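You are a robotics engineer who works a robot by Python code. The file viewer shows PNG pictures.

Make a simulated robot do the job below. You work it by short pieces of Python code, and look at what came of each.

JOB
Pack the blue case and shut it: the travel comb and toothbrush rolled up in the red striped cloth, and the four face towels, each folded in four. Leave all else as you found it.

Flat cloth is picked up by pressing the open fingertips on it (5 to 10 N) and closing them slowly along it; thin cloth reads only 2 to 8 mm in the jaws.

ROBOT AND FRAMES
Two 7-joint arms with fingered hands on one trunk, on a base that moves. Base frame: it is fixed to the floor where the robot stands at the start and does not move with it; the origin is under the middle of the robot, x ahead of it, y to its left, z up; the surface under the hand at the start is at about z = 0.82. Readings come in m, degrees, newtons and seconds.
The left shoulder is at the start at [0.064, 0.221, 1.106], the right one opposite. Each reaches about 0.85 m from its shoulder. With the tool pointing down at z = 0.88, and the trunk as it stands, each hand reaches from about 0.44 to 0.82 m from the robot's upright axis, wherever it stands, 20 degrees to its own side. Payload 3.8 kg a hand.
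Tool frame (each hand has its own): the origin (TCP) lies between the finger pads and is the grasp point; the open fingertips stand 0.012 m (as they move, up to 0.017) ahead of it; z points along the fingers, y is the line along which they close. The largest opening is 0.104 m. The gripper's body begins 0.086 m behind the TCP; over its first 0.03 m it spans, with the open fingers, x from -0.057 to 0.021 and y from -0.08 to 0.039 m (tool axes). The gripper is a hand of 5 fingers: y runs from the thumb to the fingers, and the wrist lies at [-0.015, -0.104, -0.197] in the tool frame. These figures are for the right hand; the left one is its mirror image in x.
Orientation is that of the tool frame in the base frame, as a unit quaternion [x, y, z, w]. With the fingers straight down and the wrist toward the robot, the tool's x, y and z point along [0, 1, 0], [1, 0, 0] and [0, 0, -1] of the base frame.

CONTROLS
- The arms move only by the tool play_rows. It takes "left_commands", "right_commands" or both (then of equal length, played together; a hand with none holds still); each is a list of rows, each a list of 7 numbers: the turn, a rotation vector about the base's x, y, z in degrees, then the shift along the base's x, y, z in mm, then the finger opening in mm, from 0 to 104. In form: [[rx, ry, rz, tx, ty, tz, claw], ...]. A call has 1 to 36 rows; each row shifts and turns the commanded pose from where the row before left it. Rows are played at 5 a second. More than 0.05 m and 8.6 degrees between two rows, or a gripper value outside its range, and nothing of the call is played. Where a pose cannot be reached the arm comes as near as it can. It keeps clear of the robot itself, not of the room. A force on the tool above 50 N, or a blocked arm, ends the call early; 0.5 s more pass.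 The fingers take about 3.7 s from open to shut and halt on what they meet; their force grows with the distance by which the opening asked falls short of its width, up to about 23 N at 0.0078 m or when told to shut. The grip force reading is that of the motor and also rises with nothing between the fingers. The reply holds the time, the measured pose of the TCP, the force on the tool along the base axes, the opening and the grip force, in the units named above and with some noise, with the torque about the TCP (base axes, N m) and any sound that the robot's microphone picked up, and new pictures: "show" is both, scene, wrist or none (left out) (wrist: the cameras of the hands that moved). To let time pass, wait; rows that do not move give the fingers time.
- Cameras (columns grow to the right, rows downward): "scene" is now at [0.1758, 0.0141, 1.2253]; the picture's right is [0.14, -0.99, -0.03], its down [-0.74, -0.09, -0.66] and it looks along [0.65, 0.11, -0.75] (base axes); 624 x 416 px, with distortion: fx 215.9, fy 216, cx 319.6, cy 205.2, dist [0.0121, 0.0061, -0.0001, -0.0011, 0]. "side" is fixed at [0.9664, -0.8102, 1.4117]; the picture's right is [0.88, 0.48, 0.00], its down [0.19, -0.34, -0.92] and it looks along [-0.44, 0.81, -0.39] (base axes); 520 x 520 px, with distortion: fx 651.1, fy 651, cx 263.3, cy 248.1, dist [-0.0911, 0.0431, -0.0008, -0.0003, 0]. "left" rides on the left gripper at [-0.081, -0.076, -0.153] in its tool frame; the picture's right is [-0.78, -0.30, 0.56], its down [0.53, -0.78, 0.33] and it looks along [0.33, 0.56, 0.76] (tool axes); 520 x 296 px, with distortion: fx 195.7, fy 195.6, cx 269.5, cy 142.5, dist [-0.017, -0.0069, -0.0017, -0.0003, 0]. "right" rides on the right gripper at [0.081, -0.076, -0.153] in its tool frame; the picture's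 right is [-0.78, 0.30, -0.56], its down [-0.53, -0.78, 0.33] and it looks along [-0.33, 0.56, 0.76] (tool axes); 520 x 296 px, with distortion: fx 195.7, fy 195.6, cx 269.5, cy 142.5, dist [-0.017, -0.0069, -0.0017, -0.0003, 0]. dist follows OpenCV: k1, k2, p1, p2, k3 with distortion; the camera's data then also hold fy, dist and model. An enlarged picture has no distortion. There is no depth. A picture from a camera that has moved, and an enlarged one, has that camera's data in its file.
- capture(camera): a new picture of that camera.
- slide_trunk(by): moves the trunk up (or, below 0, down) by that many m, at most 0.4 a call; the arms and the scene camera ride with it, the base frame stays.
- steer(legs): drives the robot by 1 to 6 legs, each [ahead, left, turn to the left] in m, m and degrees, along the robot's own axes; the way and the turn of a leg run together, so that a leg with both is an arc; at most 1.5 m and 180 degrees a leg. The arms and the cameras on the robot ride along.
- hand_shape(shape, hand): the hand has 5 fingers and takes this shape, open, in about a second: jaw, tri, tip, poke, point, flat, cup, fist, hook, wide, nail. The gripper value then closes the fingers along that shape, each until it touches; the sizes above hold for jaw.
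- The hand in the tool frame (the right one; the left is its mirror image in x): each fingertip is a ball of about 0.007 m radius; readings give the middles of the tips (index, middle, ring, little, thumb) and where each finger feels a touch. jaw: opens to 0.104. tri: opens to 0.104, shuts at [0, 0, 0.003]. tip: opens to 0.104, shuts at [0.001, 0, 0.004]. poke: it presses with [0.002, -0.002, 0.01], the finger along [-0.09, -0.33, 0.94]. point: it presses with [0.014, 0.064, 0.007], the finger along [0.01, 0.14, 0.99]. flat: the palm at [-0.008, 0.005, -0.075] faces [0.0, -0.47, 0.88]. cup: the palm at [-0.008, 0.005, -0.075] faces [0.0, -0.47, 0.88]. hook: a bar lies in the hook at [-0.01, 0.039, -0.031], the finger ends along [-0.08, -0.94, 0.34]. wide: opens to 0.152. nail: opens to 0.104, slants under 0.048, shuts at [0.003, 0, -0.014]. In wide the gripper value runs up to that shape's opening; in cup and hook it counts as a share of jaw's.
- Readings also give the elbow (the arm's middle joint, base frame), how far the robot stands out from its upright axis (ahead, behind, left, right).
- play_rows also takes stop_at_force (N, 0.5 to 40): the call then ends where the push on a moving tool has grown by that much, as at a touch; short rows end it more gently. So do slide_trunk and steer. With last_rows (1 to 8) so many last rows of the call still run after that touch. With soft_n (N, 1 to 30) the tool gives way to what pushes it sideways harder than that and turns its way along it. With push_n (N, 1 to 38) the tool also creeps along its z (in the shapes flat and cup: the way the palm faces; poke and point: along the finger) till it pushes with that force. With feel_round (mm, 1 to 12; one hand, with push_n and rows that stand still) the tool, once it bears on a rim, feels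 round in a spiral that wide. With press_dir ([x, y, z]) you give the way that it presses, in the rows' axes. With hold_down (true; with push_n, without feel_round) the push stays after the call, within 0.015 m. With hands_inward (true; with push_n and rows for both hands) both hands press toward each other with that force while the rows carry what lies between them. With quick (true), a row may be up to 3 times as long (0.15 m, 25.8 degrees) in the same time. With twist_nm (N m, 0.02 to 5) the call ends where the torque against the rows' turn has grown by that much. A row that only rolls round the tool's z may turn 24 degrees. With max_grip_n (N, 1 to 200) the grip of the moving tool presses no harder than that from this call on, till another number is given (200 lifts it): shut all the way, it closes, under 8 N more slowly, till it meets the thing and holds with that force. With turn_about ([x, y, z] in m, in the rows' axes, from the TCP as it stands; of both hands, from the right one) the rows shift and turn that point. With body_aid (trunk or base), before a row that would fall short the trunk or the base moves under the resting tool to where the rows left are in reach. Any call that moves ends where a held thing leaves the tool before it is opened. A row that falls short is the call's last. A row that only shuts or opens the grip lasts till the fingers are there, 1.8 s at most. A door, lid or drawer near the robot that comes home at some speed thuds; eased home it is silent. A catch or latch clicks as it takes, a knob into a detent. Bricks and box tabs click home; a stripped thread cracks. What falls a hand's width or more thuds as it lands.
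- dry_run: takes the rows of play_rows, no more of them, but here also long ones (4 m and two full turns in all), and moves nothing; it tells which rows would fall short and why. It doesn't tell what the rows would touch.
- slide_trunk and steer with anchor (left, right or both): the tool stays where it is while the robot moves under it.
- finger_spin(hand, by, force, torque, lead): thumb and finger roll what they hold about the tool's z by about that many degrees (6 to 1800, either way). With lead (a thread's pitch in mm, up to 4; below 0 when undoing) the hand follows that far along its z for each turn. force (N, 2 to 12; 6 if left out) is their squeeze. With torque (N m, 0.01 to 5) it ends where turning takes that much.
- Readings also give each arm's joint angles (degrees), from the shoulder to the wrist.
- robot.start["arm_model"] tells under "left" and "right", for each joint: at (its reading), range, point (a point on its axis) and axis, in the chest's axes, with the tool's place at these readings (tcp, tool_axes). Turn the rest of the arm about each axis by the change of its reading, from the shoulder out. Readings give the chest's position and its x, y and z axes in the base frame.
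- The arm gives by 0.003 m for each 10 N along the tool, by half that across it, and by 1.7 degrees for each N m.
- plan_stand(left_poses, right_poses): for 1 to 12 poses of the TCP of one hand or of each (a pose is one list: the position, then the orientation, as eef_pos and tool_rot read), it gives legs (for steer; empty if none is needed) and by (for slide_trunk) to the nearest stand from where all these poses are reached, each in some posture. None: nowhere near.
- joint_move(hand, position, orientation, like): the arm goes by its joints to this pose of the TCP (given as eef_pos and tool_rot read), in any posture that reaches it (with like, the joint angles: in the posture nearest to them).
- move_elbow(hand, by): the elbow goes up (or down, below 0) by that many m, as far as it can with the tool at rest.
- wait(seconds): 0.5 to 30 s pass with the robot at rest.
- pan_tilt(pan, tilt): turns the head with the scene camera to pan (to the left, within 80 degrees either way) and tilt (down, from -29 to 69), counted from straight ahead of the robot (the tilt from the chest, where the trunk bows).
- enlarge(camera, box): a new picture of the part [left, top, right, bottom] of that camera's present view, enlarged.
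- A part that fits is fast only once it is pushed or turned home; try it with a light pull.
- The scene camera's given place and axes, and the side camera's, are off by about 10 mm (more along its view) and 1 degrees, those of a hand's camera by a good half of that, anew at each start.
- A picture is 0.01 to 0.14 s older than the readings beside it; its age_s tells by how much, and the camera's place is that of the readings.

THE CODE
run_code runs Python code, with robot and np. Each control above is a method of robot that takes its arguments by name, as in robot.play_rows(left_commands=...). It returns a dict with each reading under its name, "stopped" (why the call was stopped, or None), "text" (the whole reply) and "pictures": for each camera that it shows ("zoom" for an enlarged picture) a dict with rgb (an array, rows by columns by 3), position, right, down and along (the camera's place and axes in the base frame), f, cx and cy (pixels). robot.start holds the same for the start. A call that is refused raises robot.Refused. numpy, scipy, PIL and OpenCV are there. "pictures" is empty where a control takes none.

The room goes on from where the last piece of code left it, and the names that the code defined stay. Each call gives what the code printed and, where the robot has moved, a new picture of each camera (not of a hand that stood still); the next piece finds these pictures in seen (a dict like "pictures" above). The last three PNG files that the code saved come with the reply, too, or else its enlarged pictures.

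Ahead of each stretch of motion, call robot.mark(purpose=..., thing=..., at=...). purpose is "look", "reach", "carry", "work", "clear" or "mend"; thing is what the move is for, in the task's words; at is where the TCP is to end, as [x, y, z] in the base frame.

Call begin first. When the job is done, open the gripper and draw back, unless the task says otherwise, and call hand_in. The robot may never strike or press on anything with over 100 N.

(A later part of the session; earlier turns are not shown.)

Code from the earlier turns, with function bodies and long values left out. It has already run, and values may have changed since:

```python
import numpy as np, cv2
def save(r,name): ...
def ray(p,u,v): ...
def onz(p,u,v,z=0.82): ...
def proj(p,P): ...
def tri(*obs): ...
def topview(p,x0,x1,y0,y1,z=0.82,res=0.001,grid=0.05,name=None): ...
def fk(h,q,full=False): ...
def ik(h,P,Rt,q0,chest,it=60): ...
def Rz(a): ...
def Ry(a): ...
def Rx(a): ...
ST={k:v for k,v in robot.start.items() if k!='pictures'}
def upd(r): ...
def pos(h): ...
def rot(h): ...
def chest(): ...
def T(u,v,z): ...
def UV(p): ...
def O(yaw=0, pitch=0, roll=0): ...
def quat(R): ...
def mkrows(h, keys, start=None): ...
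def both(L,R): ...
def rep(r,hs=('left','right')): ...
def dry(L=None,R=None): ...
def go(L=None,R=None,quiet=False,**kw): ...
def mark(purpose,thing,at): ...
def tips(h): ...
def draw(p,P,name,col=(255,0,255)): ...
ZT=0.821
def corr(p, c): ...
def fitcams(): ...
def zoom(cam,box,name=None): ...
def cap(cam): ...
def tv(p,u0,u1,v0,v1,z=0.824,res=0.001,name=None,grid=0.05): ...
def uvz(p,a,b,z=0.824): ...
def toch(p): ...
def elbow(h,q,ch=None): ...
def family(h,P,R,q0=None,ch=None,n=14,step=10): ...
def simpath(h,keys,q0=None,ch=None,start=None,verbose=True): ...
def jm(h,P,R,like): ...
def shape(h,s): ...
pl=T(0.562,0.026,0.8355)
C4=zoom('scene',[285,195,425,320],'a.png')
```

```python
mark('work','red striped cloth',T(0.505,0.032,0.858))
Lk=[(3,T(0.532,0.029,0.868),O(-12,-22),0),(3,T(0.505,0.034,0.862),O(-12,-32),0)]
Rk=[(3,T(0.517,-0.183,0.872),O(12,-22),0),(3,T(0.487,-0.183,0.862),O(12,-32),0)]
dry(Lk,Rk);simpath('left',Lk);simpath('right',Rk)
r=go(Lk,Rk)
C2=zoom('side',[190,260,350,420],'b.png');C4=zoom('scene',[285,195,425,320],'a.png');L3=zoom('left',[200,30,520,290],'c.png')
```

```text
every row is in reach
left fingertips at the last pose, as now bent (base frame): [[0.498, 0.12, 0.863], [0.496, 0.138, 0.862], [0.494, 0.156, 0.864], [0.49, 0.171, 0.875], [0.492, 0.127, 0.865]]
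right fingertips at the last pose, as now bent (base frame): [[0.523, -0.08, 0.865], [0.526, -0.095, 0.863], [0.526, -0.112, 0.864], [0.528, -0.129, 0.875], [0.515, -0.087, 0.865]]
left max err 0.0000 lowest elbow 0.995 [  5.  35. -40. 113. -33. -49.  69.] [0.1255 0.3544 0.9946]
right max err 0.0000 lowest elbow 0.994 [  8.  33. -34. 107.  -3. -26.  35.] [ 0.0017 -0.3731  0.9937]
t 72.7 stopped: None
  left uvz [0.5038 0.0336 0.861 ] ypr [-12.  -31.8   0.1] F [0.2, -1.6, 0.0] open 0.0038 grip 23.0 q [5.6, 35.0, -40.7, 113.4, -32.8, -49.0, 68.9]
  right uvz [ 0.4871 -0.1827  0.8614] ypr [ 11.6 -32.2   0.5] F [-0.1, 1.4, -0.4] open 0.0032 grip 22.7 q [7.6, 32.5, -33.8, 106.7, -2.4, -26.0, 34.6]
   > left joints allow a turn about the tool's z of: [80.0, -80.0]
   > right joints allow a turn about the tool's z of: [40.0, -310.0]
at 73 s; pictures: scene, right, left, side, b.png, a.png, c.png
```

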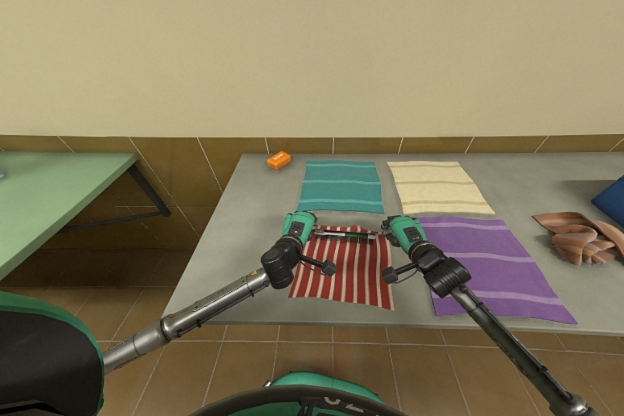

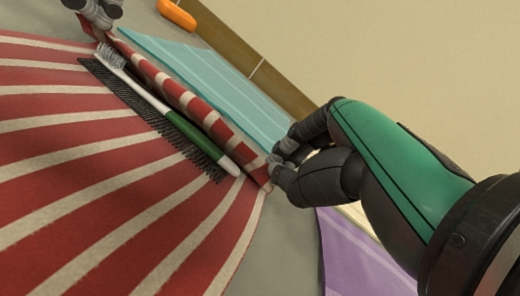

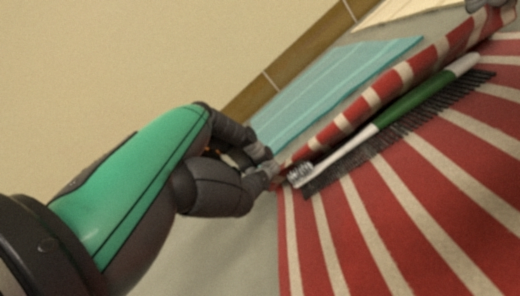

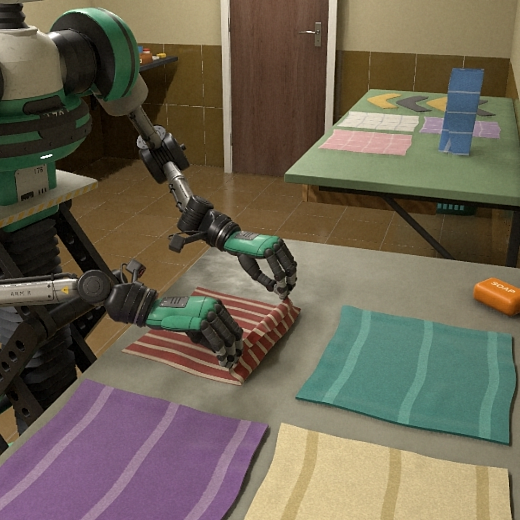

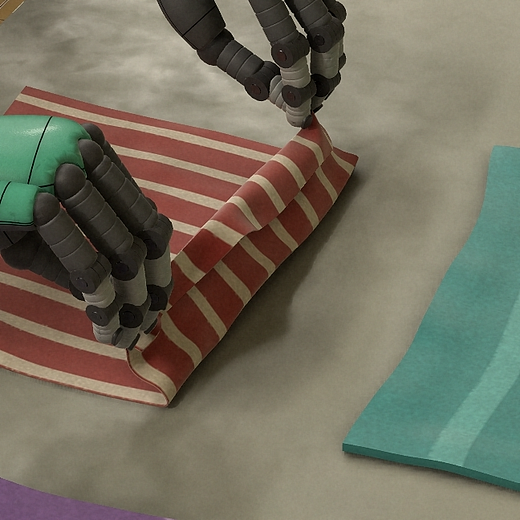

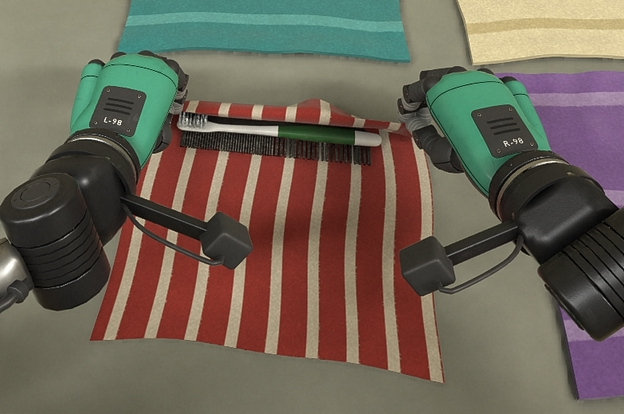

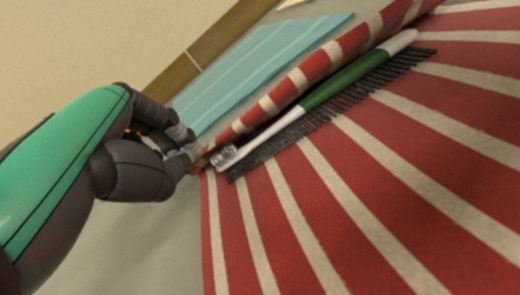

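```python
mark('work','red striped cloth',T(0.487,0.032,0.844))
Lk=[(4,T(0.487,0.032,0.844),O(-12,-32),0)]
Rk=[(4,T(0.470,-0.181,0.844),O(12,-32),0)]
r=go(Lk,Rk)
C2=zoom('side',[190,260,350,420],'a.png')
mark('clear','red striped cloth',T(0.43,0.04,0.88))
Lk=[(1,None,None,20),(3,T(0.462,0.034,0.848),O(-12,-28),24),(4,T(0.42,0.04,0.885),O(-12,-12),34)]
Rk=[(1,None,None,20),(3,T(0.445,-0.182,0.848),O(12,-28),24),(4,T(0.40,-0.182,0.885),O(12,-12),34)]
r=go(Lk,Rk)
C2=zoom('side',[190,260,350,420],'b.png');C4=zoom('scene',[285,195,425,320],'c.png')
```

```text
t 74.4 stopped: None
  left uvz [0.4875 0.0325 0.8438] ypr [-12.1 -32.1   0.1] F [0.0, -0.5, 0.4] open 0.0038 grip 23.2 q [2.2, 34.0, -41.1, 112.7, -38.5, -47.8, 72.0]
  right uvz [ 0.4698 -0.1814  0.844 ] ypr [ 12.  -32.1  -0.2] F [0.5, 0.1, -0.4] open 0.0032 grip 23.2 q [3.2, 31.6, -32.4, 107.1, -6.0, -24.1, 34.8]
   > left joints allow a turn about the tool's z of: [100.0, -80.0]
   > right joints allow a turn about the tool's z of: [40.0, -300.0]
t 77.3 stopped: None
  left uvz [0.42   0.0397 0.8846] ypr [-12.  -11.8   0.1] F [-0.2, -0.2, 0.3] open 0.0326 grip 0.0 q [4.9, 38.1, -39.2, 130.6, -7.7, -72.9, 53.3]
  right uvz [ 0.4    -0.1821  0.885 ] ypr [ 12.4 -11.7  -0.2] F [0.3, -0.4, -0.1] open 0.0323 grip 0.1 q [10.1, 43.9, -36.7, 125.7, 15.2, -56.5, 32.1]
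   > left joints allow a turn about the tool's z of: [260.0, -80.0]
   > right joints allow a turn about the tool's z of: [110.0, -230.0]
at 77 s; pictures: scene, right, left, side, a.png, b.png, c.png
```

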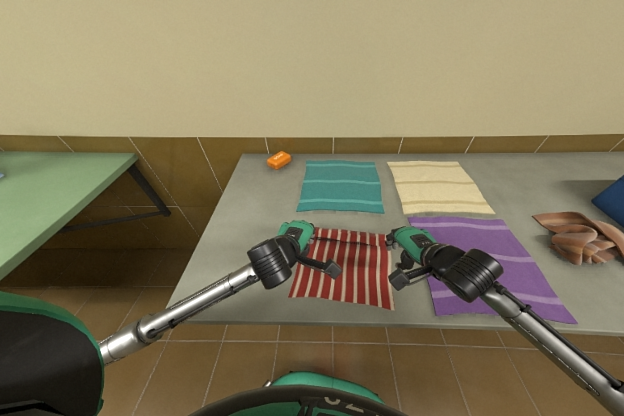

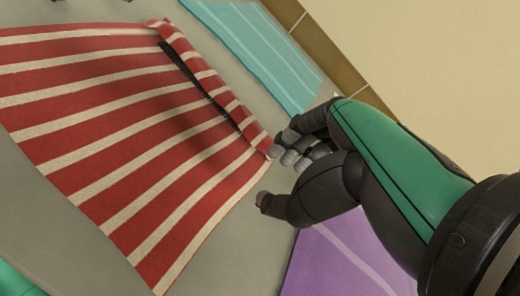

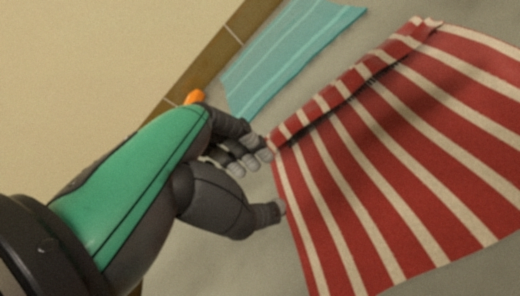

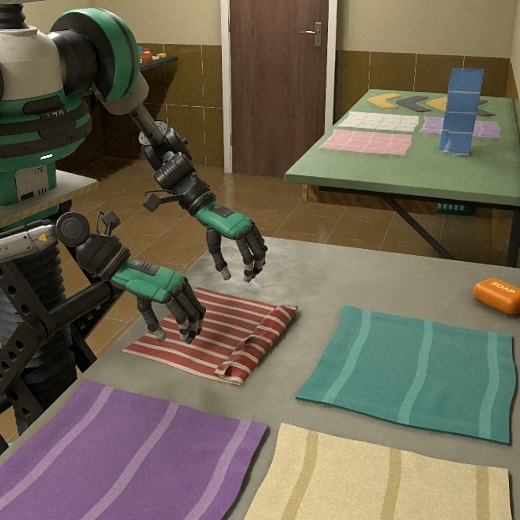

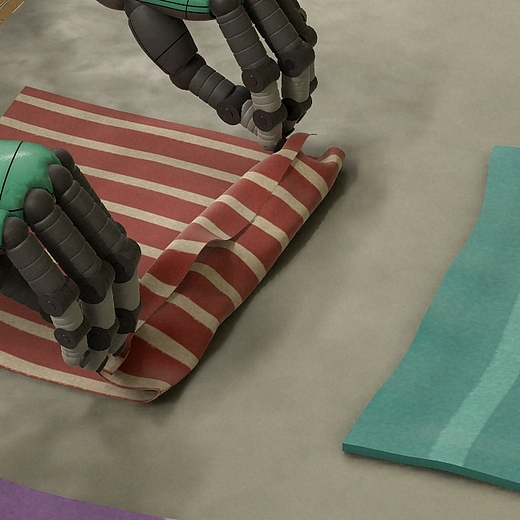

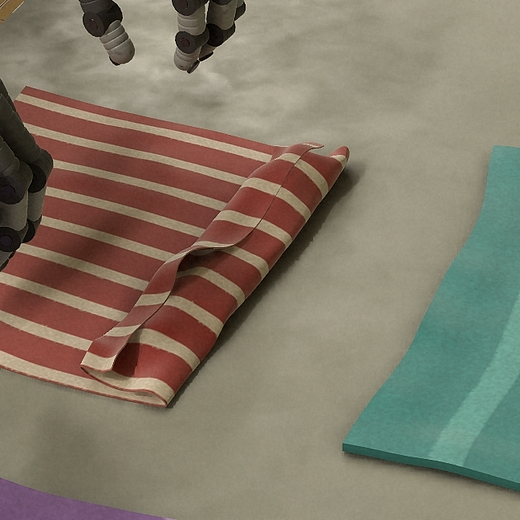

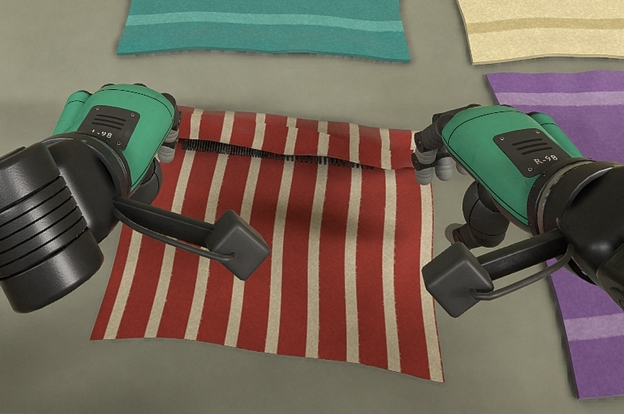

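```python
C4=zoom('scene',[280,210,420,320],'a.png')
_=tv(C4,0.27,0.62,-0.24,0.12,z=0.823,res=0.0006,name='c.png',grid=0.02)
_=tv(zoom('side',[110,270,330,400]),0.27,0.62,-0.24,0.12,z=0.823,res=0.0006,name='b.png',grid=0.02)
```

```text
at 77 s; pictures: a.png, c.png, b.png
```

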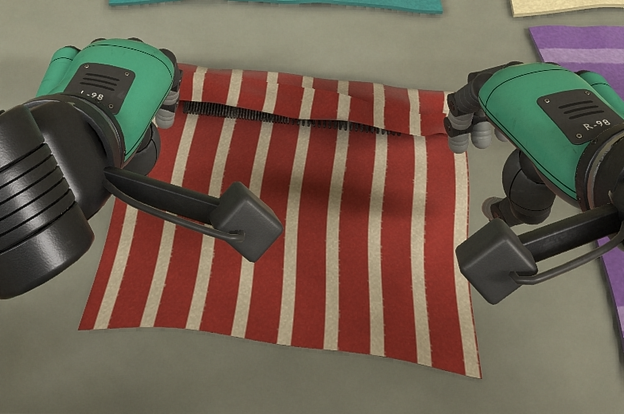

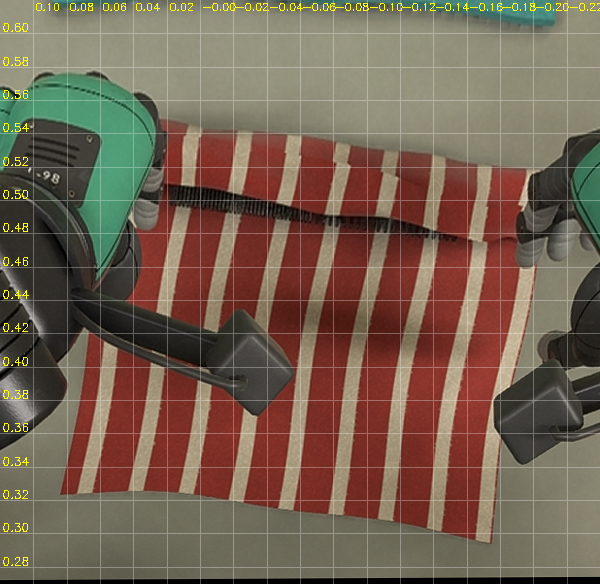

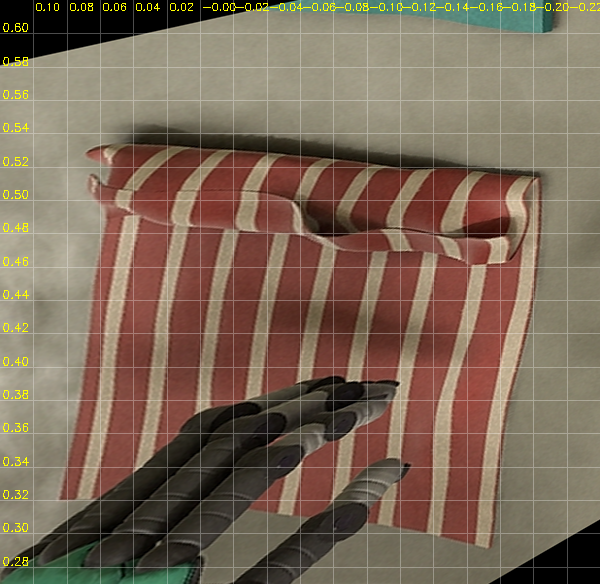

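```python
pl=T(0.349,0.058,0.8355);pr=T(0.3246,-0.1547,0.8355)
mark('reach','red striped cloth',pl)
Lk=[(4,pl+[0,0,0.02],O(-28,-2.5),32),(3,pl,None,32)];Rk=[(4,pr+[0,0,0.02],O(16,-2.5),32),(3,pr,None,32)]
d=dry(Lk,Rk);simpath('left',Lk);simpath('right',Rk)
def pinch(hs,op,force=8,fast=False):
    n=max(1,int(round((op-6)/4.6)))
    k0=[(6,None,None,op)];k1=[(n,None,None,6),(1,None,None,0),(2,None,None,0)]
    r=go(k0 if 'left' in hs else None,k0 if 'right' in hs else None,push_n=force,max_grip_n=200)
    r=go(k1 if 'left' in hs else None,k1 if 'right' in hs else None,push_n=force)
    return r
if d['text'].startswith('every row'):
    go(Lk,Rk,quiet=True)
    pinch(('left','right'),32)
    L3=zoom('left',[180,70,400,250],'a.png');R3=zoom('right',[120,70,340,250],'b.png');C2=zoom('side',[100,250,330,420],'c.png')
```

```text
every row is in reach
left fingertips at the last pose, as now bent (base frame): [[0.353, 0.11, 0.833], [0.358, 0.126, 0.833], [0.363, 0.142, 0.837], [0.369, 0.155, 0.849], [0.309, 0.131, 0.832]]
right fingertips at the last pose, as now bent (base frame): [[0.367, -0.075, 0.832], [0.374, -0.09, 0.832], [0.381, -0.104, 0.836], [0.39, -0.118, 0.848], [0.327, -0.102, 0.831]]
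left max err 0.0001 lowest elbow 1.015 [ -1.  50. -40. 133.   5. -62.  45.] [0.1125 0.4203 1.0423]
right max err 0.0002 lowest elbow 1.025 [  4.  45. -42. 129.  13. -60.  32.] [-0.0284 -0.4161  1.0248]
t 80.6 stopped: None
  left uvz [0.3486 0.0576 0.8353] ypr [-27.8  -2.6  -0.1] F [-0.4, 1.3, 7.1] open 0.033 grip 0.2 q [-1.3, 50.5, -40.7, 133.4, 5.2, -61.8, 45.8]
  right uvz [ 0.3249 -0.1543  0.8342] ypr [16.  -2.5  0.1] F [0.0, -1.6, 8.4] open 0.031 grip 0.1 q [3.6, 44.7, -41.6, 128.8, 12.7, -60.3, 31.9]
   > left_mean force: [-0.75, 0.53, 7.36]
   > left_touch: [-, -, -, -, [-0.0035, -0.0276, 0.0124]]
   > right_mean force: [-0.3, -0.98, 7.0]
   > right_touch: [-, -, -, -, [0.0028, -0.0285, 0.0117]]
   > left joints allow a turn about the tool's z of: [250.0, -90.0]
   > right joints allow a turn about the tool's z of: [100.0, -230.0]
t 84.1 stopped: None
  left uvz [0.3504 0.0572 0.8324] ypr [-27.7  -3.4  -0.2] F [1.1, 1.0, 9.9] open 0.0054 grip 22.9 q [-1.7, 50.4, -40.6, 132.8, 4.2, -60.5, 46.2]
  right uvz [ 0.3249 -0.1529  0.8311] ypr [16.  -3.1  0.2] F [-0.8, -0.1, 9.0] open 0.0086 grip 23.4 q [3.0, 44.7, -41.6, 128.4, 12.0, -59.0, 32.2]
   > left_mean force: [0.24, -0.17, 7.54]
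   > right_mean force: [0.26, -0.35, 7.48]
   > right_touch: [[0.0085, 0.011, 0.011], -, -, -, -]
   > left joints allow a turn about the tool's z of: [250.0, -90.0]
   > right joints allow a turn about the tool's z of: [100.0, -230.0]
at 84 s; pictures: scene, right, left, side, a.png, b.png, c.png
```

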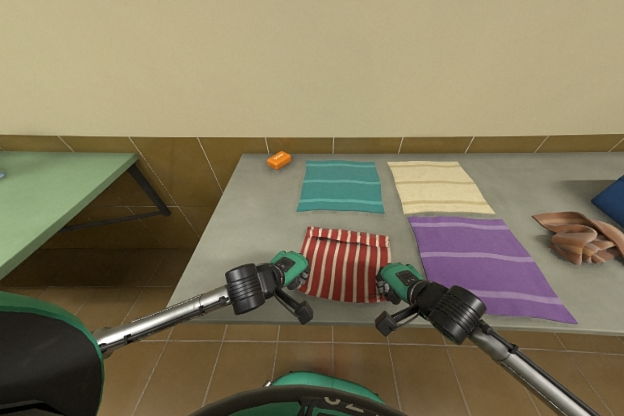

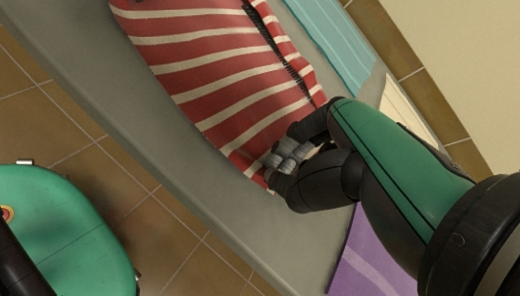

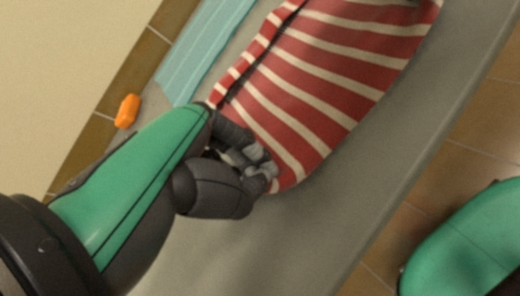

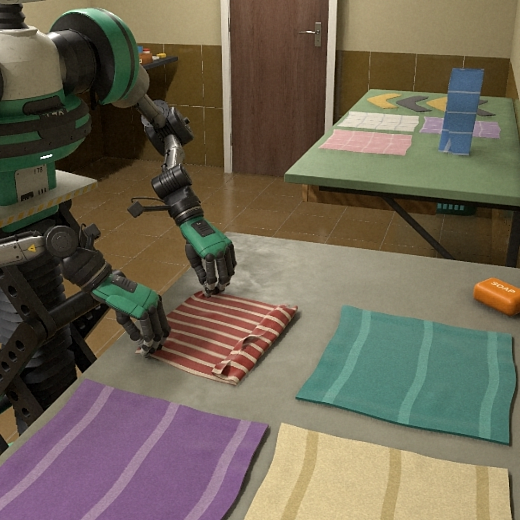

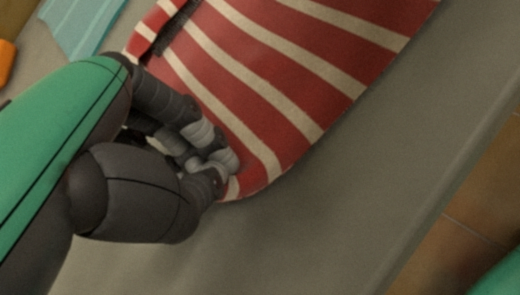

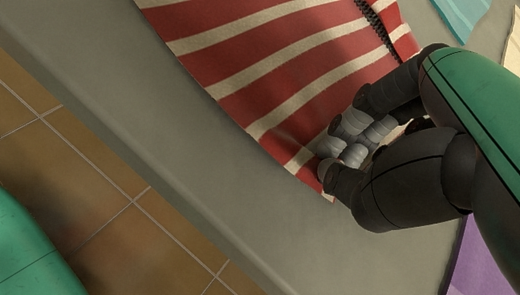

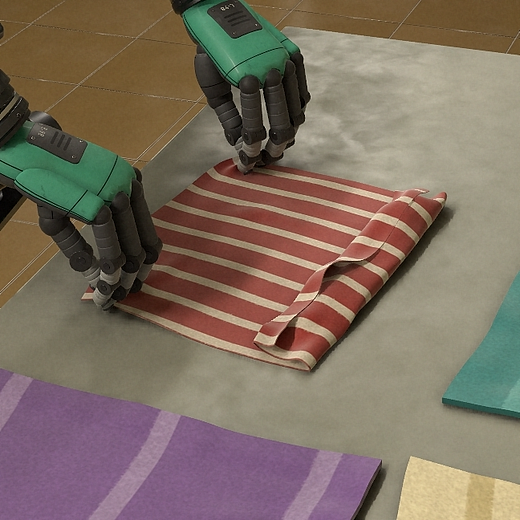

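```python
eu=Rz(-6.3)@np.array([1,0,0.]);ev=Rz(-6.3)@np.array([0,1,0.])
l0=UV(pos('left'));r0=UV(pos('right'))
def arc(p0,x,h,inw=0): 
    p=p0+eu*x+ev*inw;return T(p[0],p[1],ZT+h)
wp=[(3,0.030,0.062,0,22),(3,0.095,0.112,4,18),(3,0.170,0.122,8,14),(3,0.232,0.085,12,12),(4,0.264,0.026,14,12)]
Lk=[(n,arc(l0,x,h,-0.002),O(-6.3-t,p),0) for n,x,h,p,t in wp]
Rk=[(n,arc(r0,x,h,0.002),O(-6.3+t,p),0) for n,x,h,p,t in wp]
d=dry(Lk,Rk);simpath('left',Lk);simpath('right',Rk)
mark('work','red striped cloth',Lk[-1][1])
if d['text'].startswith('every row'):
    go(Lk,Rk)
    C4=zoom('scene',[280,170,420,290],'a.png');C2=zoom('side',[190,260,370,420],'c.png');R3=zoom('right',[0,0,360,296],'b.png')
```

```text
every row is in reach
left fingertips at the last pose, as now bent (base frame): [[0.6, 0.134, 0.838], [0.604, 0.151, 0.839], [0.604, 0.168, 0.842], [0.611, 0.182, 0.853], [0.6, 0.141, 0.844]]
right fingertips at the last pose, as now bent (base frame): [[0.619, -0.061, 0.838], [0.624, -0.076, 0.838], [0.625, -0.092, 0.842], [0.634, -0.106, 0.853], [0.609, -0.068, 0.844]]
left max err 0.0000 lowest elbow 1.035 [ 49.  17. -41.  65.  32. -73.  20.] [0.2925 0.2401 1.0612]
right max err 0.0000 lowest elbow 1.018 [ 54.   6. -43.  52.  31. -69.  12.] [ 0.2163 -0.2789  1.0775]
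t 85.2 stopped: stopped in row 4 (left hand): the held thing left the tool; the commanded pose is now the measured one
  left uvz [0.3805 0.0525 0.8799] ypr [-28.4   0.8   0.1] F [-0.2, 0.0, 0.2] open 0.0 grip 5.0 q [9.1, 48.0, -38.1, 133.6, 18.6, -72.4, 39.5]
  right uvz [ 0.3565 -0.1557  0.8799] ypr [15.7  0.7 -0.2] F [-0.1, -0.6, -0.6] open 0.007 grip 22.9 q [13.7, 40.5, -40.0, 128.5, 21.9, -72.6, 28.3]
   > left joints allow a turn about the tool's z of: [230.0, -80.0]
   > right joints allow a turn about the tool's z of: [90.0, -220.0]
   > stopped in row 4 (left hand): the held thing left the tool; the commanded pose is now the measured one
at 86 s; pictures: scene, right, left, side, a.png, c.png, b.png
```

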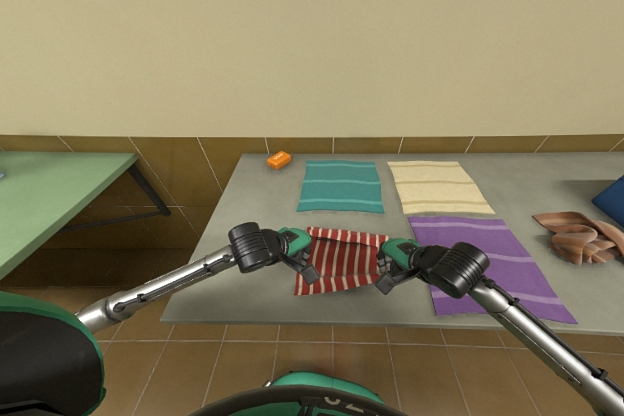

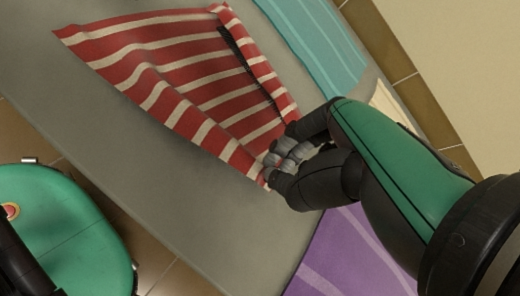

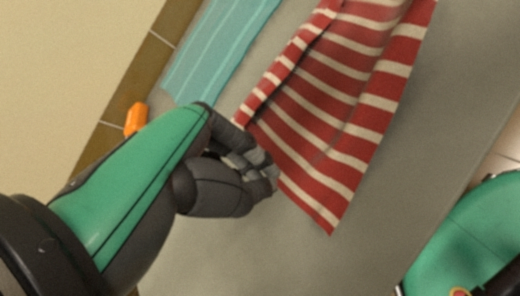

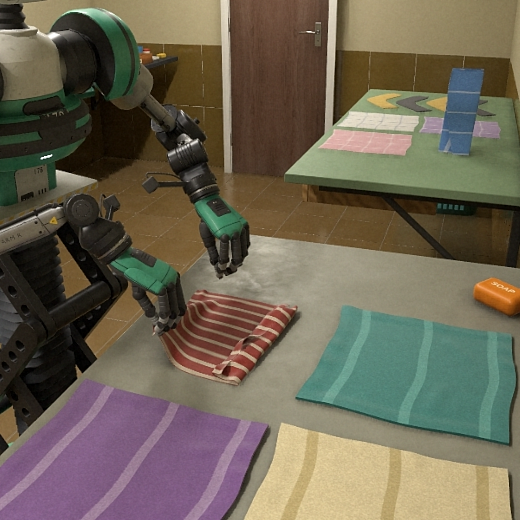

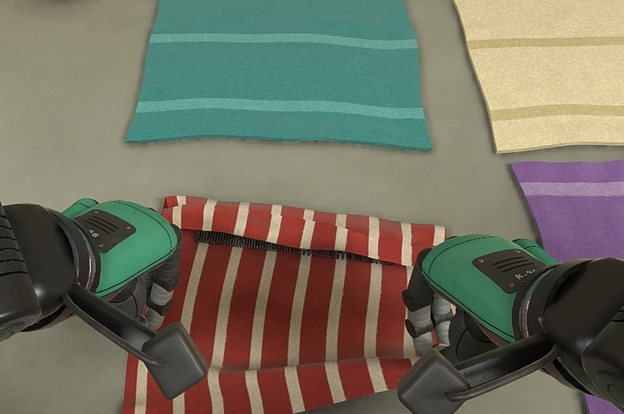

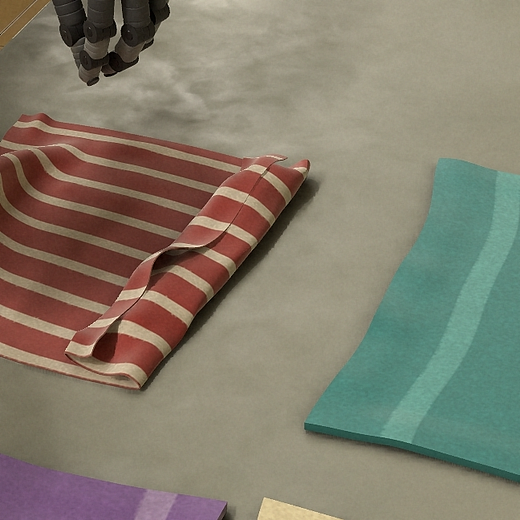

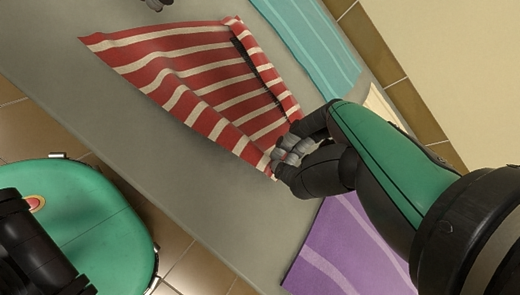

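```python
Lc=cap('left')
print([uvz(Lc,*q,0.823) for q in [(332,236),(282,190),(352,205),(372,155)]])
C4=zoom('scene',[280,210,420,320],'a.png')
_=tv(C4,0.27,0.62,-0.24,0.12,z=0.823,res=0.0006,name='c.png',grid=0.02)
_=tv(Lc,0.27,0.62,-0.24,0.12,z=0.823,res=0.0006,name='b.png',grid=0.02)
```

```text
[array([0.3215, 0.0691, 0.823 ]), array([0.3957, 0.0673, 0.823 ]), array([0.3223, 0.033 , 0.823 ]), array([ 0.3324, -0.0192,  0.823 ])]
at 89 s; pictures: a.png, c.png, b.png
```

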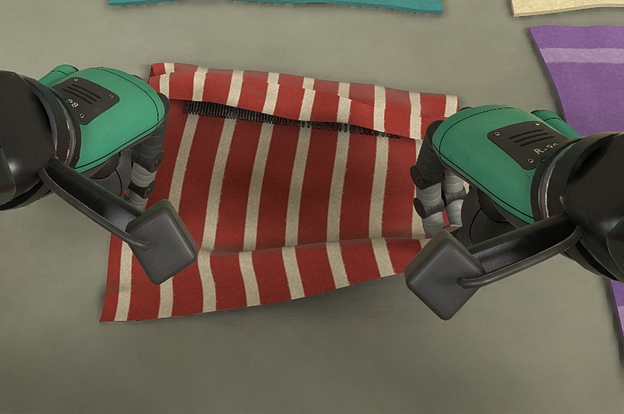

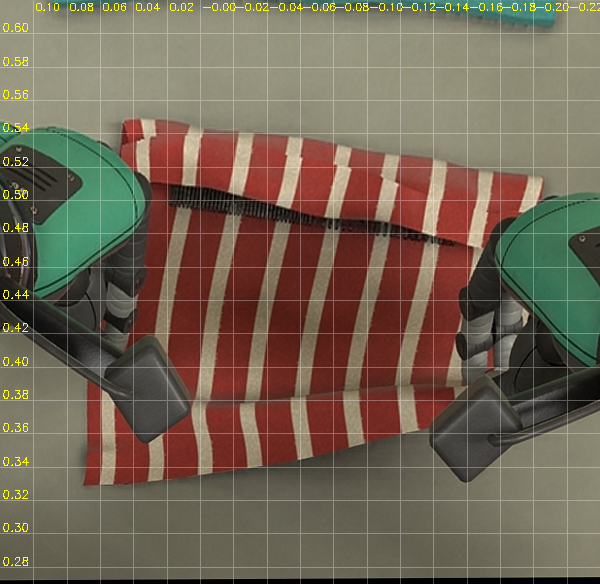

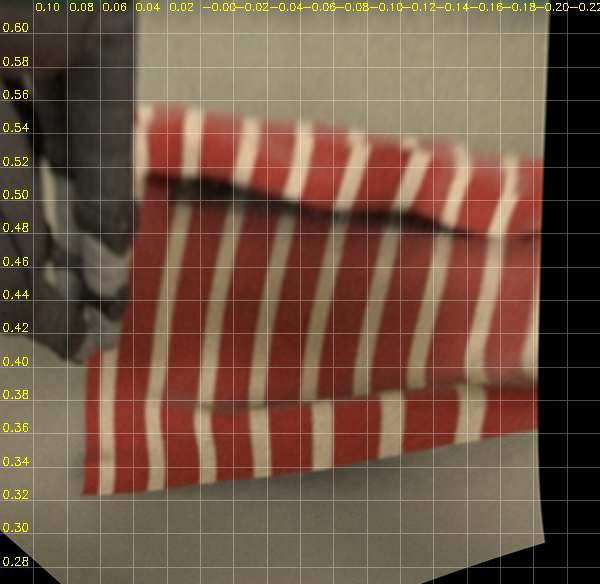

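```python
pl=T(0.359,0.045,0.8355)
mark('mend','red striped cloth',pl)
Lk=[(4,pl+[0,0,0.025],O(-14,-2),40),(3,pl,None,40)]
Rk=[(6,T(0.350,-0.157,0.856),O(12,-1),0)]
d=dry(Lk,Rk)
if d['text'].startswith('every row'):
    go(Lk,Rk,quiet=True)
    pinch(('left',),40)
    L3=zoom('left',[180,70,400,250],'a.png');C2=zoom('side',[130,250,270,370],'c.png')
```

```text
every row is in reach
left fingertips at the last pose, as now bent (base frame): [[0.348, 0.105, 0.831], [0.349, 0.122, 0.832], [0.348, 0.138, 0.836], [0.35, 0.154, 0.848], [0.34, 0.113, 0.833]]
right fingertips at the last pose, as now bent (base frame): [[0.38, -0.077, 0.853], [0.387, -0.093, 0.854], [0.389, -0.111, 0.857], [0.397, -0.125, 0.869], [0.371, -0.088, 0.857]]
t 91.9 stopped: None
  left uvz [0.3579 0.0452 0.8346] ypr [-14.   -1.9   0.1] F [-0.5, 1.1, 7.8] open 0.041 grip 0.0 q [1.0, 40.9, -43.2, 130.9, -4.0, -74.3, 54.8]
   > left_mean force: [-0.58, 0.44, 6.72]
   > left_touch: [-, -, -, -, [-0.0036, -0.0322, 0.0124]]
   > right_mean force: [0.15, -0.03, 0.01]
   > left joints allow a turn about the tool's z of: [250.0, -80.0]
t 93.5 stopped: stopped in row 2 (left hand): the held thing left the tool; the commanded pose is now the measured one
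  left uvz [0.3614 0.0442 0.834 ] ypr [-14.   -2.5  -0.2] F [2.9, -0.8, 6.7] open 0.0314 grip 0.0 q [0.9, 40.9, -43.1, 130.7, -4.6, -73.6, 55.1]
   > left_mean force: [0.01, 0.19, 2.91]
   > left_touch: [-, -, -, -, [-0.004, -0.0221, 0.0105]]
   > right_mean force: [0.09, -0.04, 0.02]
   > left joints allow a turn about the tool's z of: [250.0, -80.0]
   > stopped in row 2 (left hand): the held thing left the tool; the commanded pose is now the measured one
at 94 s; pictures: scene, right, left, side, a.png, c.png
```

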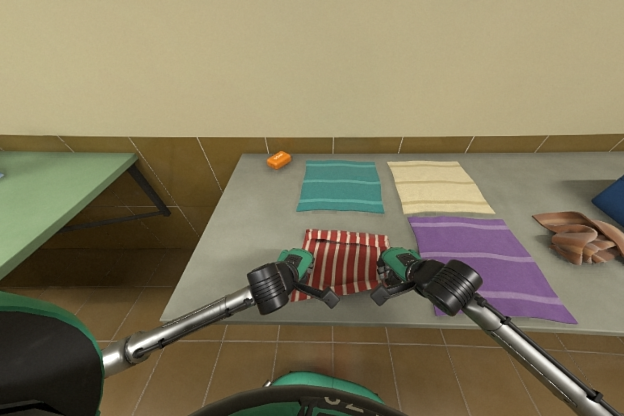

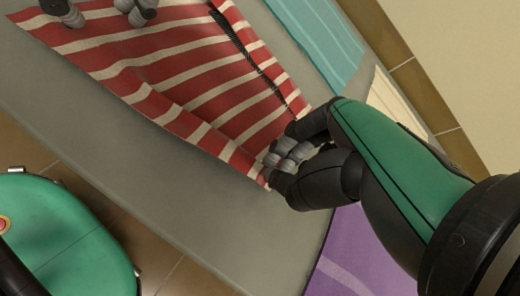

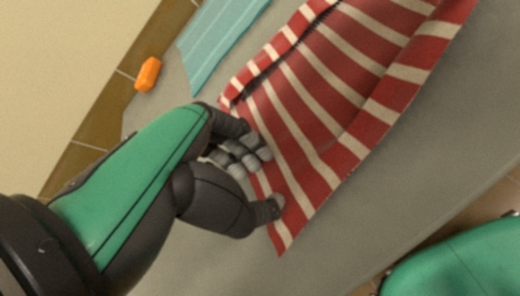

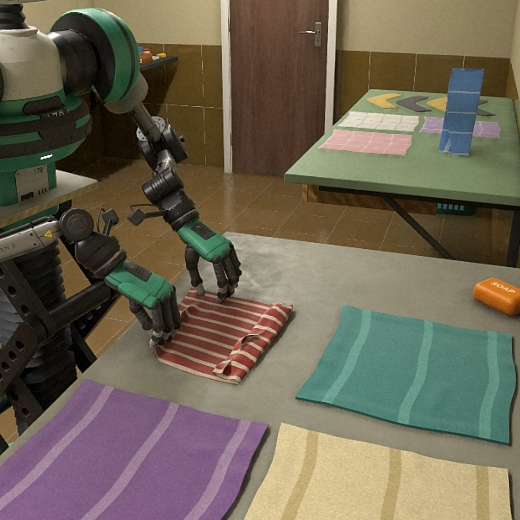

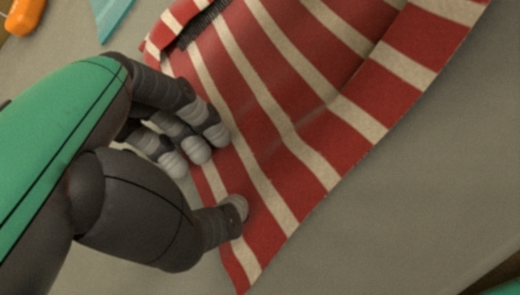

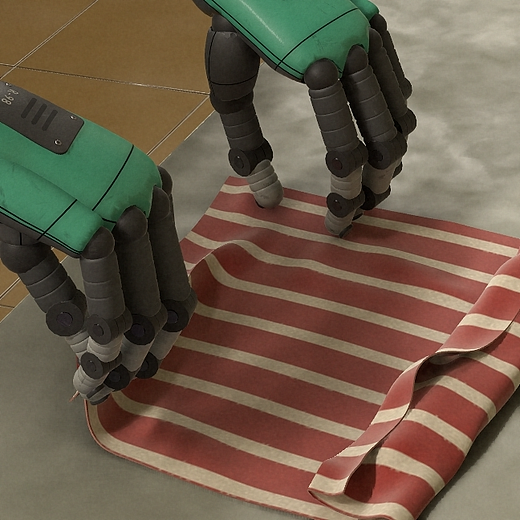

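```python
pl=T(0.352,0.047,0.8355)
mark('mend','red striped cloth',pl)
go([(1,pos('left')+[0,0,0.006],None,32),(2,pl+[0,0,0.005],O(-14,-0.5),42),(1,pl,None,42)],quiet=True)
r=go([(6,None,None,42)],push_n=9)
print(ST['left_fingertips'])
r=go([(8,None,None,6),(1,None,None,0),(2,None,None,0)],push_n=9)
print(ST['left_fingertips'])
L3=zoom('left',[180,70,400,250],'a.png');C2=zoom('side',[130,250,270,370],'c.png')
```

```text
t 96.5 stopped: None
  left uvz [0.3502 0.0472 0.8339] ypr [-14.1  -0.1   0.2] F [-0.9, 1.0, 7.9] open 0.0422 grip 0.0 q [0.5, 40.9, -42.9, 131.6, -2.7, -75.9, 54.2]
   > left_mean force: [-0.59, 0.55, 8.55]
   > left_touch: [-, -, -, -, [-0.0031, -0.0329, 0.0125]]
   > right_mean force: [0.1, -0.21, -0.08]
   > left joints allow a turn about the tool's z of: [250.0, -70.0]
[[-0.0062, 0.0281, 0.004], [0.011, 0.0278, 0.0043], [0.0285, 0.0285, 0.0008], [0.0418, 0.0306, -0.012], [0.0, -0.0287, 0.0036]]
t 100.0 stopped: None
  left uvz [0.3508 0.0473 0.8333] ypr [-14.   -0.8   0. ] F [-1.0, 1.8, 10.2] open 0.007 grip 22.9 q [0.1, 41.1, -42.9, 131.6, -3.5, -75.0, 54.7]
   > left_mean force: [0.19, 0.21, 8.69]
   > left_touch: [[-0.0104, 0.0115, 0.0115], -, -, -, -]
   > right_mean force: [0.12, -0.16, -0.03]
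   > left joints allow a turn about the tool's z of: [250.0, -70.0]
[[-0.0069, 0.0109, 0.003], [0.0115, 0.0072, 0.0025], [0.0272, 0.0072, -0.0002], [0.0427, 0.0096, -0.0127], [-0.0019, -0.0006, 0.0005]]
at 100 s; pictures: scene, left, side, a.png, c.png
```

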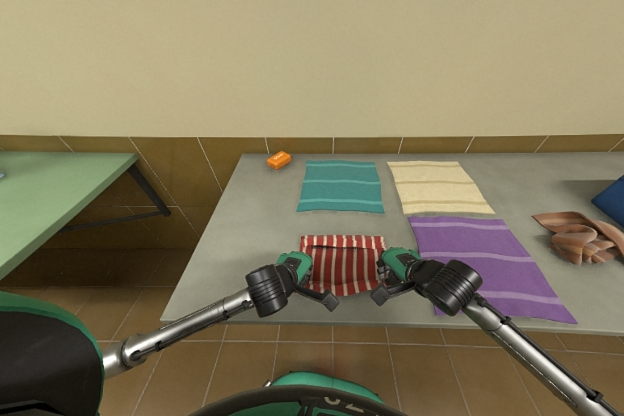

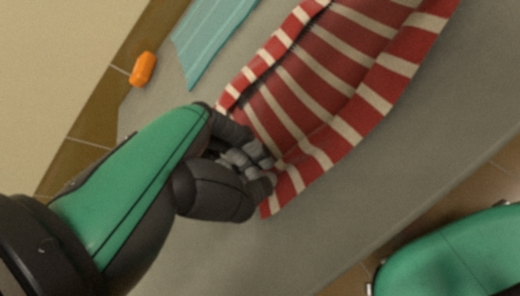

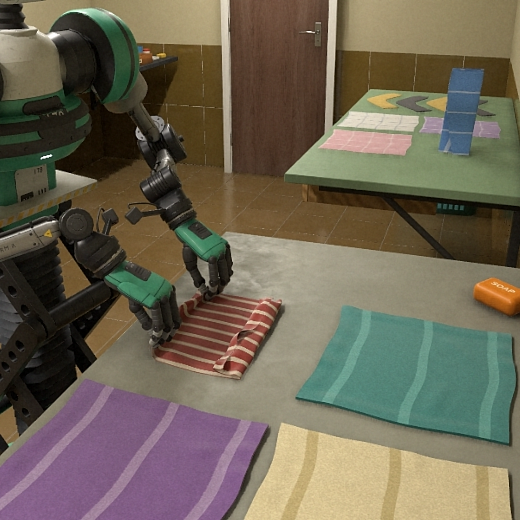

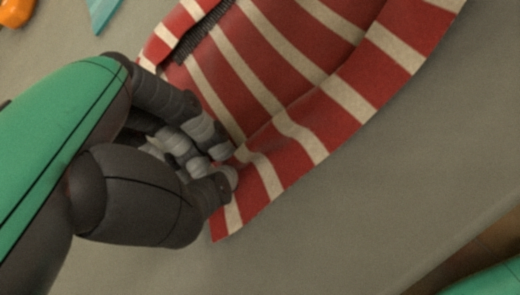

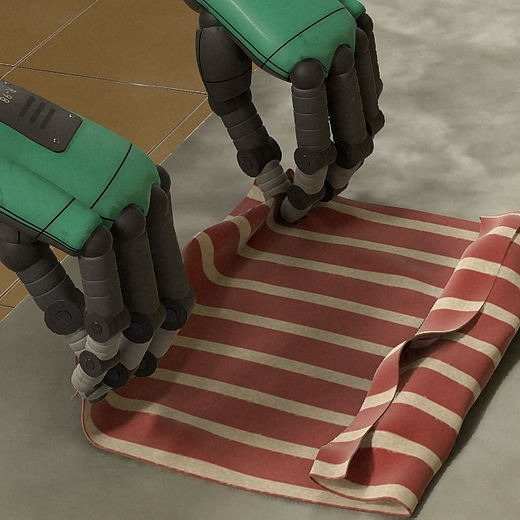

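```python
C4=zoom('scene',[280,210,420,320],'a.png')
_=tv(C4,0.27,0.62,-0.24,0.12,z=0.823,res=0.0006,name='c.png',grid=0.02)
_=tv(zoom('side',[110,270,330,400]),0.27,0.62,-0.24,0.12,z=0.823,res=0.0006,name='b.png',grid=0.02)
print(UV(pos('left')),UV(pos('right')))
```

```text
[0.3508 0.0473 0.8333] [ 0.3485 -0.1567  0.8565]
at 100 s; pictures: a.png, c.png, b.png
```

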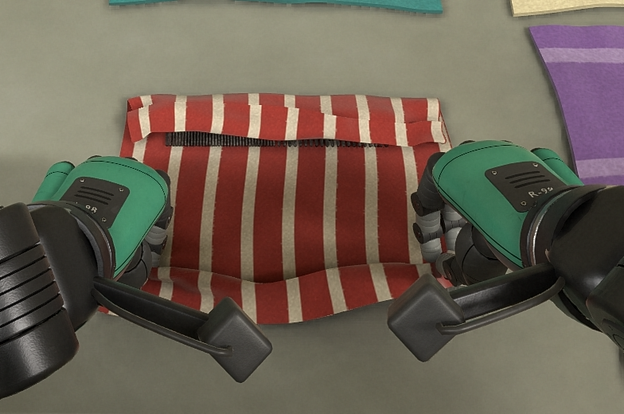

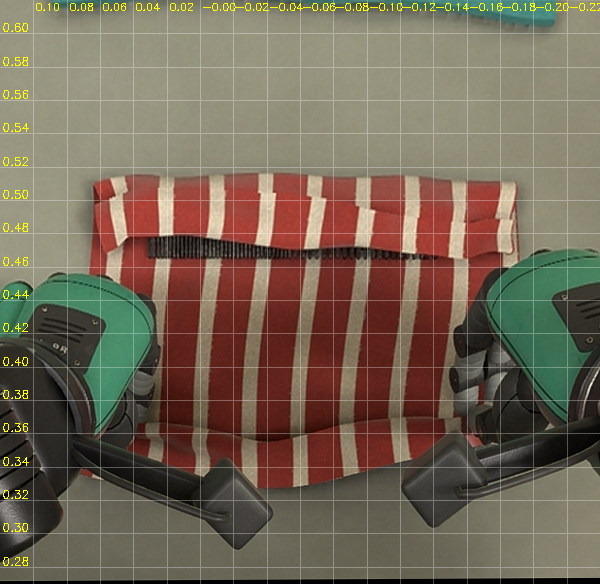

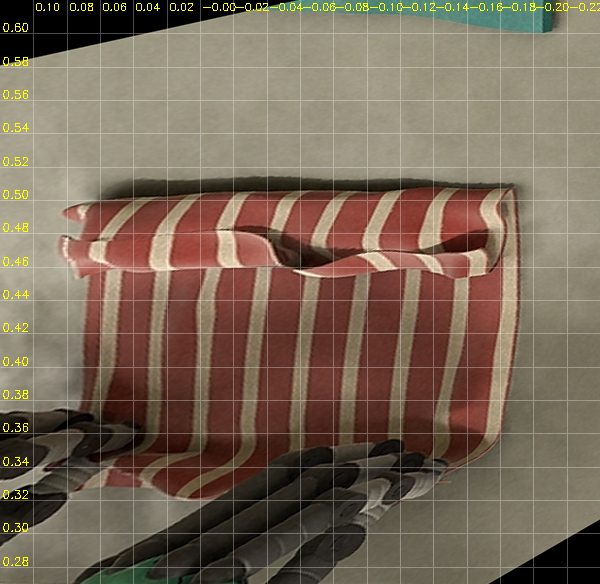

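```python
Lk=[(3,T(0.372,0.046,ZT+0.052),O(-14,0),0),(3,T(0.425,0.043,ZT+0.092),O(-14,4),0),(3,T(0.480,0.041,ZT+0.098),O(-13,8),0),(3,T(0.530,0.039,ZT+0.070),O(-12,12),0),(3,T(0.556,0.038,ZT+0.030),O(-12,14),0)]
Rk=[(3,T(0.364,-0.159,ZT+0.068),O(12,0),0),(3,T(0.420,-0.162,ZT+0.108),O(12,4),0),(3,T(0.485,-0.164,ZT+0.116),O(12,8),0),(3,T(0.547,-0.166,ZT+0.082),O(12,12),0),(3,T(0.579,-0.167,ZT+0.030),O(12,14),0)]
d=dry(Lk,Rk)
mark('work','red striped cloth',Lk[-1][1])
if d['text'].startswith('every row'):
    go(Lk,Rk)
    C4=zoom('scene',[280,180,420,290],'a.png');C2=zoom('side',[190,260,370,420],'c.png');R3=zoom('right',[0,0,360,296],'b.png')
```

```text
every row is in reach
left fingertips at the last pose, as now bent (base frame): [[0.549, 0.135, 0.84], [0.545, 0.153, 0.842], [0.546, 0.17, 0.844], [0.551, 0.184, 0.856], [0.537, 0.14, 0.846]]
right fingertips at the last pose, as now bent (base frame): [[0.607, -0.044, 0.844], [0.614, -0.061, 0.845], [0.616, -0.078, 0.849], [0.628, -0.091, 0.86], [0.599, -0.054, 0.851]]
t 103.6 stopped: None
  left uvz [0.5555 0.0381 0.8459] ypr [-12.3  14.5   0.2] F [0.1, -0.1, 0.2] open 0.0026 grip 23.3 q [36.1, 21.0, -35.3, 84.4, 23.7, -81.5, 29.0]
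  right uvz [ 0.5797 -0.1665  0.8506] ypr [12.1 14.3 -0.1] F [0.1, -0.3, 0.0] open 0.0051 grip 23.0 q [52.8, 6.7, -42.6, 55.8, 32.2, -71.0, 6.8]
   > left joints allow a turn about the tool's z of: [90.0, -90.0]
   > right joints allow a turn about the tool's z of: [60.0, -40.0]
at 104 s; pictures: scene, right, left, side, a.png, c.png, b.png
```

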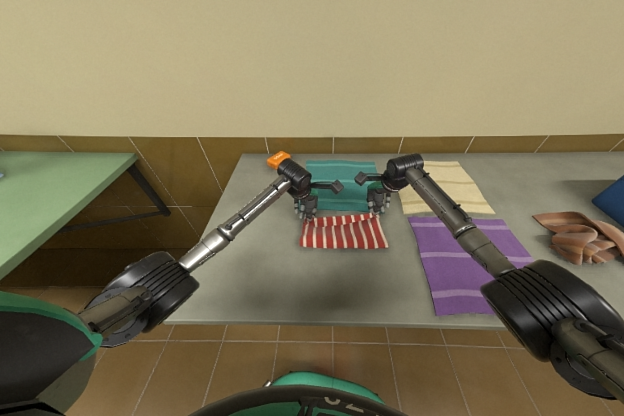

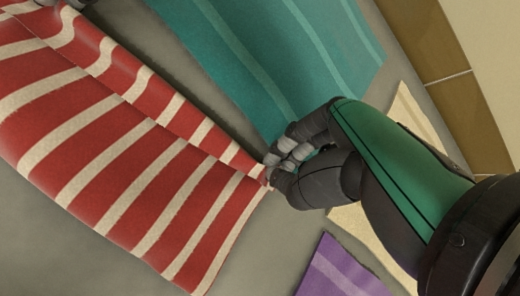

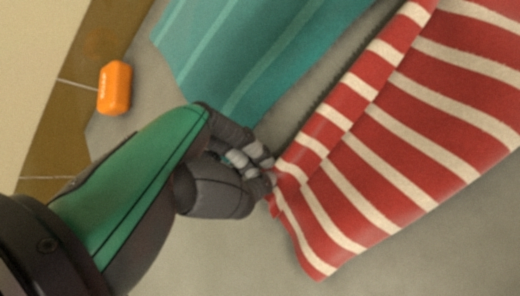

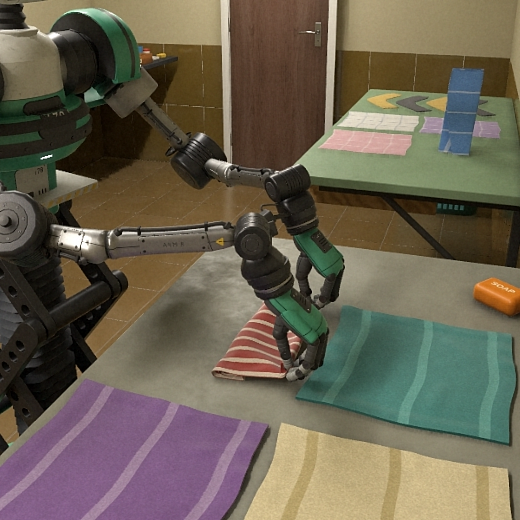

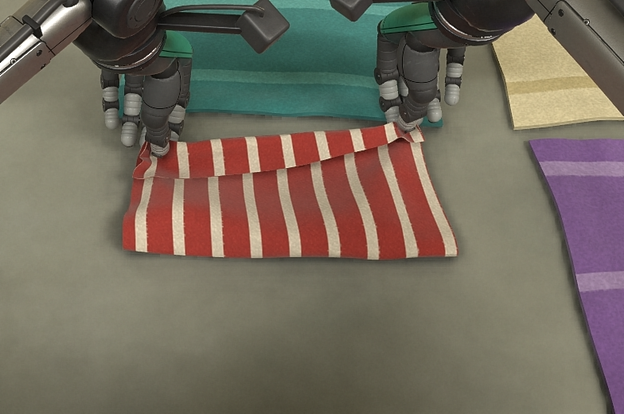

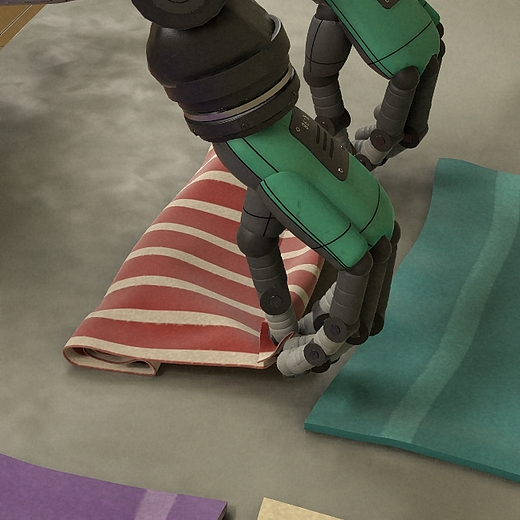

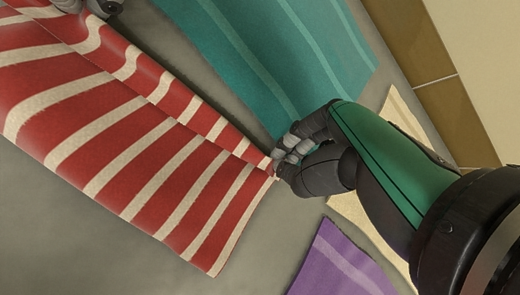

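```python
mark('clear','red striped cloth',T(0.58,0.038,0.88))
Lk=[(1,None,None,22),(2,T(0.572,0.038,0.853),O(-12,14),24),(3,T(0.58,0.03,0.895),O(-10,8),40)]
Rk=[(1,None,None,22),(2,T(0.595,-0.168,0.856),O(12,12),24),(3,T(0.595,-0.19,0.90),O(12,4),40)]
go(Lk,Rk,quiet=True)
mark('reach','red striped cloth',T(0.487,-0.068,0.885))
Lk=[(7,T(0.487,-0.068,0.89),O(0,0),62)]
Rk=[(7,T(0.52,-0.36,0.97),O(12,0),62)]
go(Lk,Rk)
C4=zoom('scene',[280,180,420,290],'a.png');C2=zoom('side',[190,260,370,420],'c.png');L3=cap('left')
_=tv(L3,0.42,0.64,-0.24,0.12,z=0.828,res=0.0006,name='b.png',grid=0.02)
```

```text
t 109.1 stopped: None
  left uvz [ 0.4862 -0.0676  0.8899] ypr [0.2 0.3 0. ] F [0.5, 0.0, 0.1] open 0.0634 grip 0.1 q [31.1, 11.8, -46.8, 100.8, -2.5, -91.6, 56.7]
  right uvz [ 0.5202 -0.3597  0.9696] ypr [12.  -0.1  0.2] F [0.2, -0.1, 0.2] open 0.0634 grip 0.1 q [39.0, 39.6, -23.6, 91.2, 50.9, -73.0, -2.7]
   > left joints allow a turn about the tool's z of: [180.0, -50.0]
   > right joints allow a turn about the tool's z of: [100.0, -80.0]
at 109 s; pictures: scene, right, left, side, a.png, c.png, b.png
```

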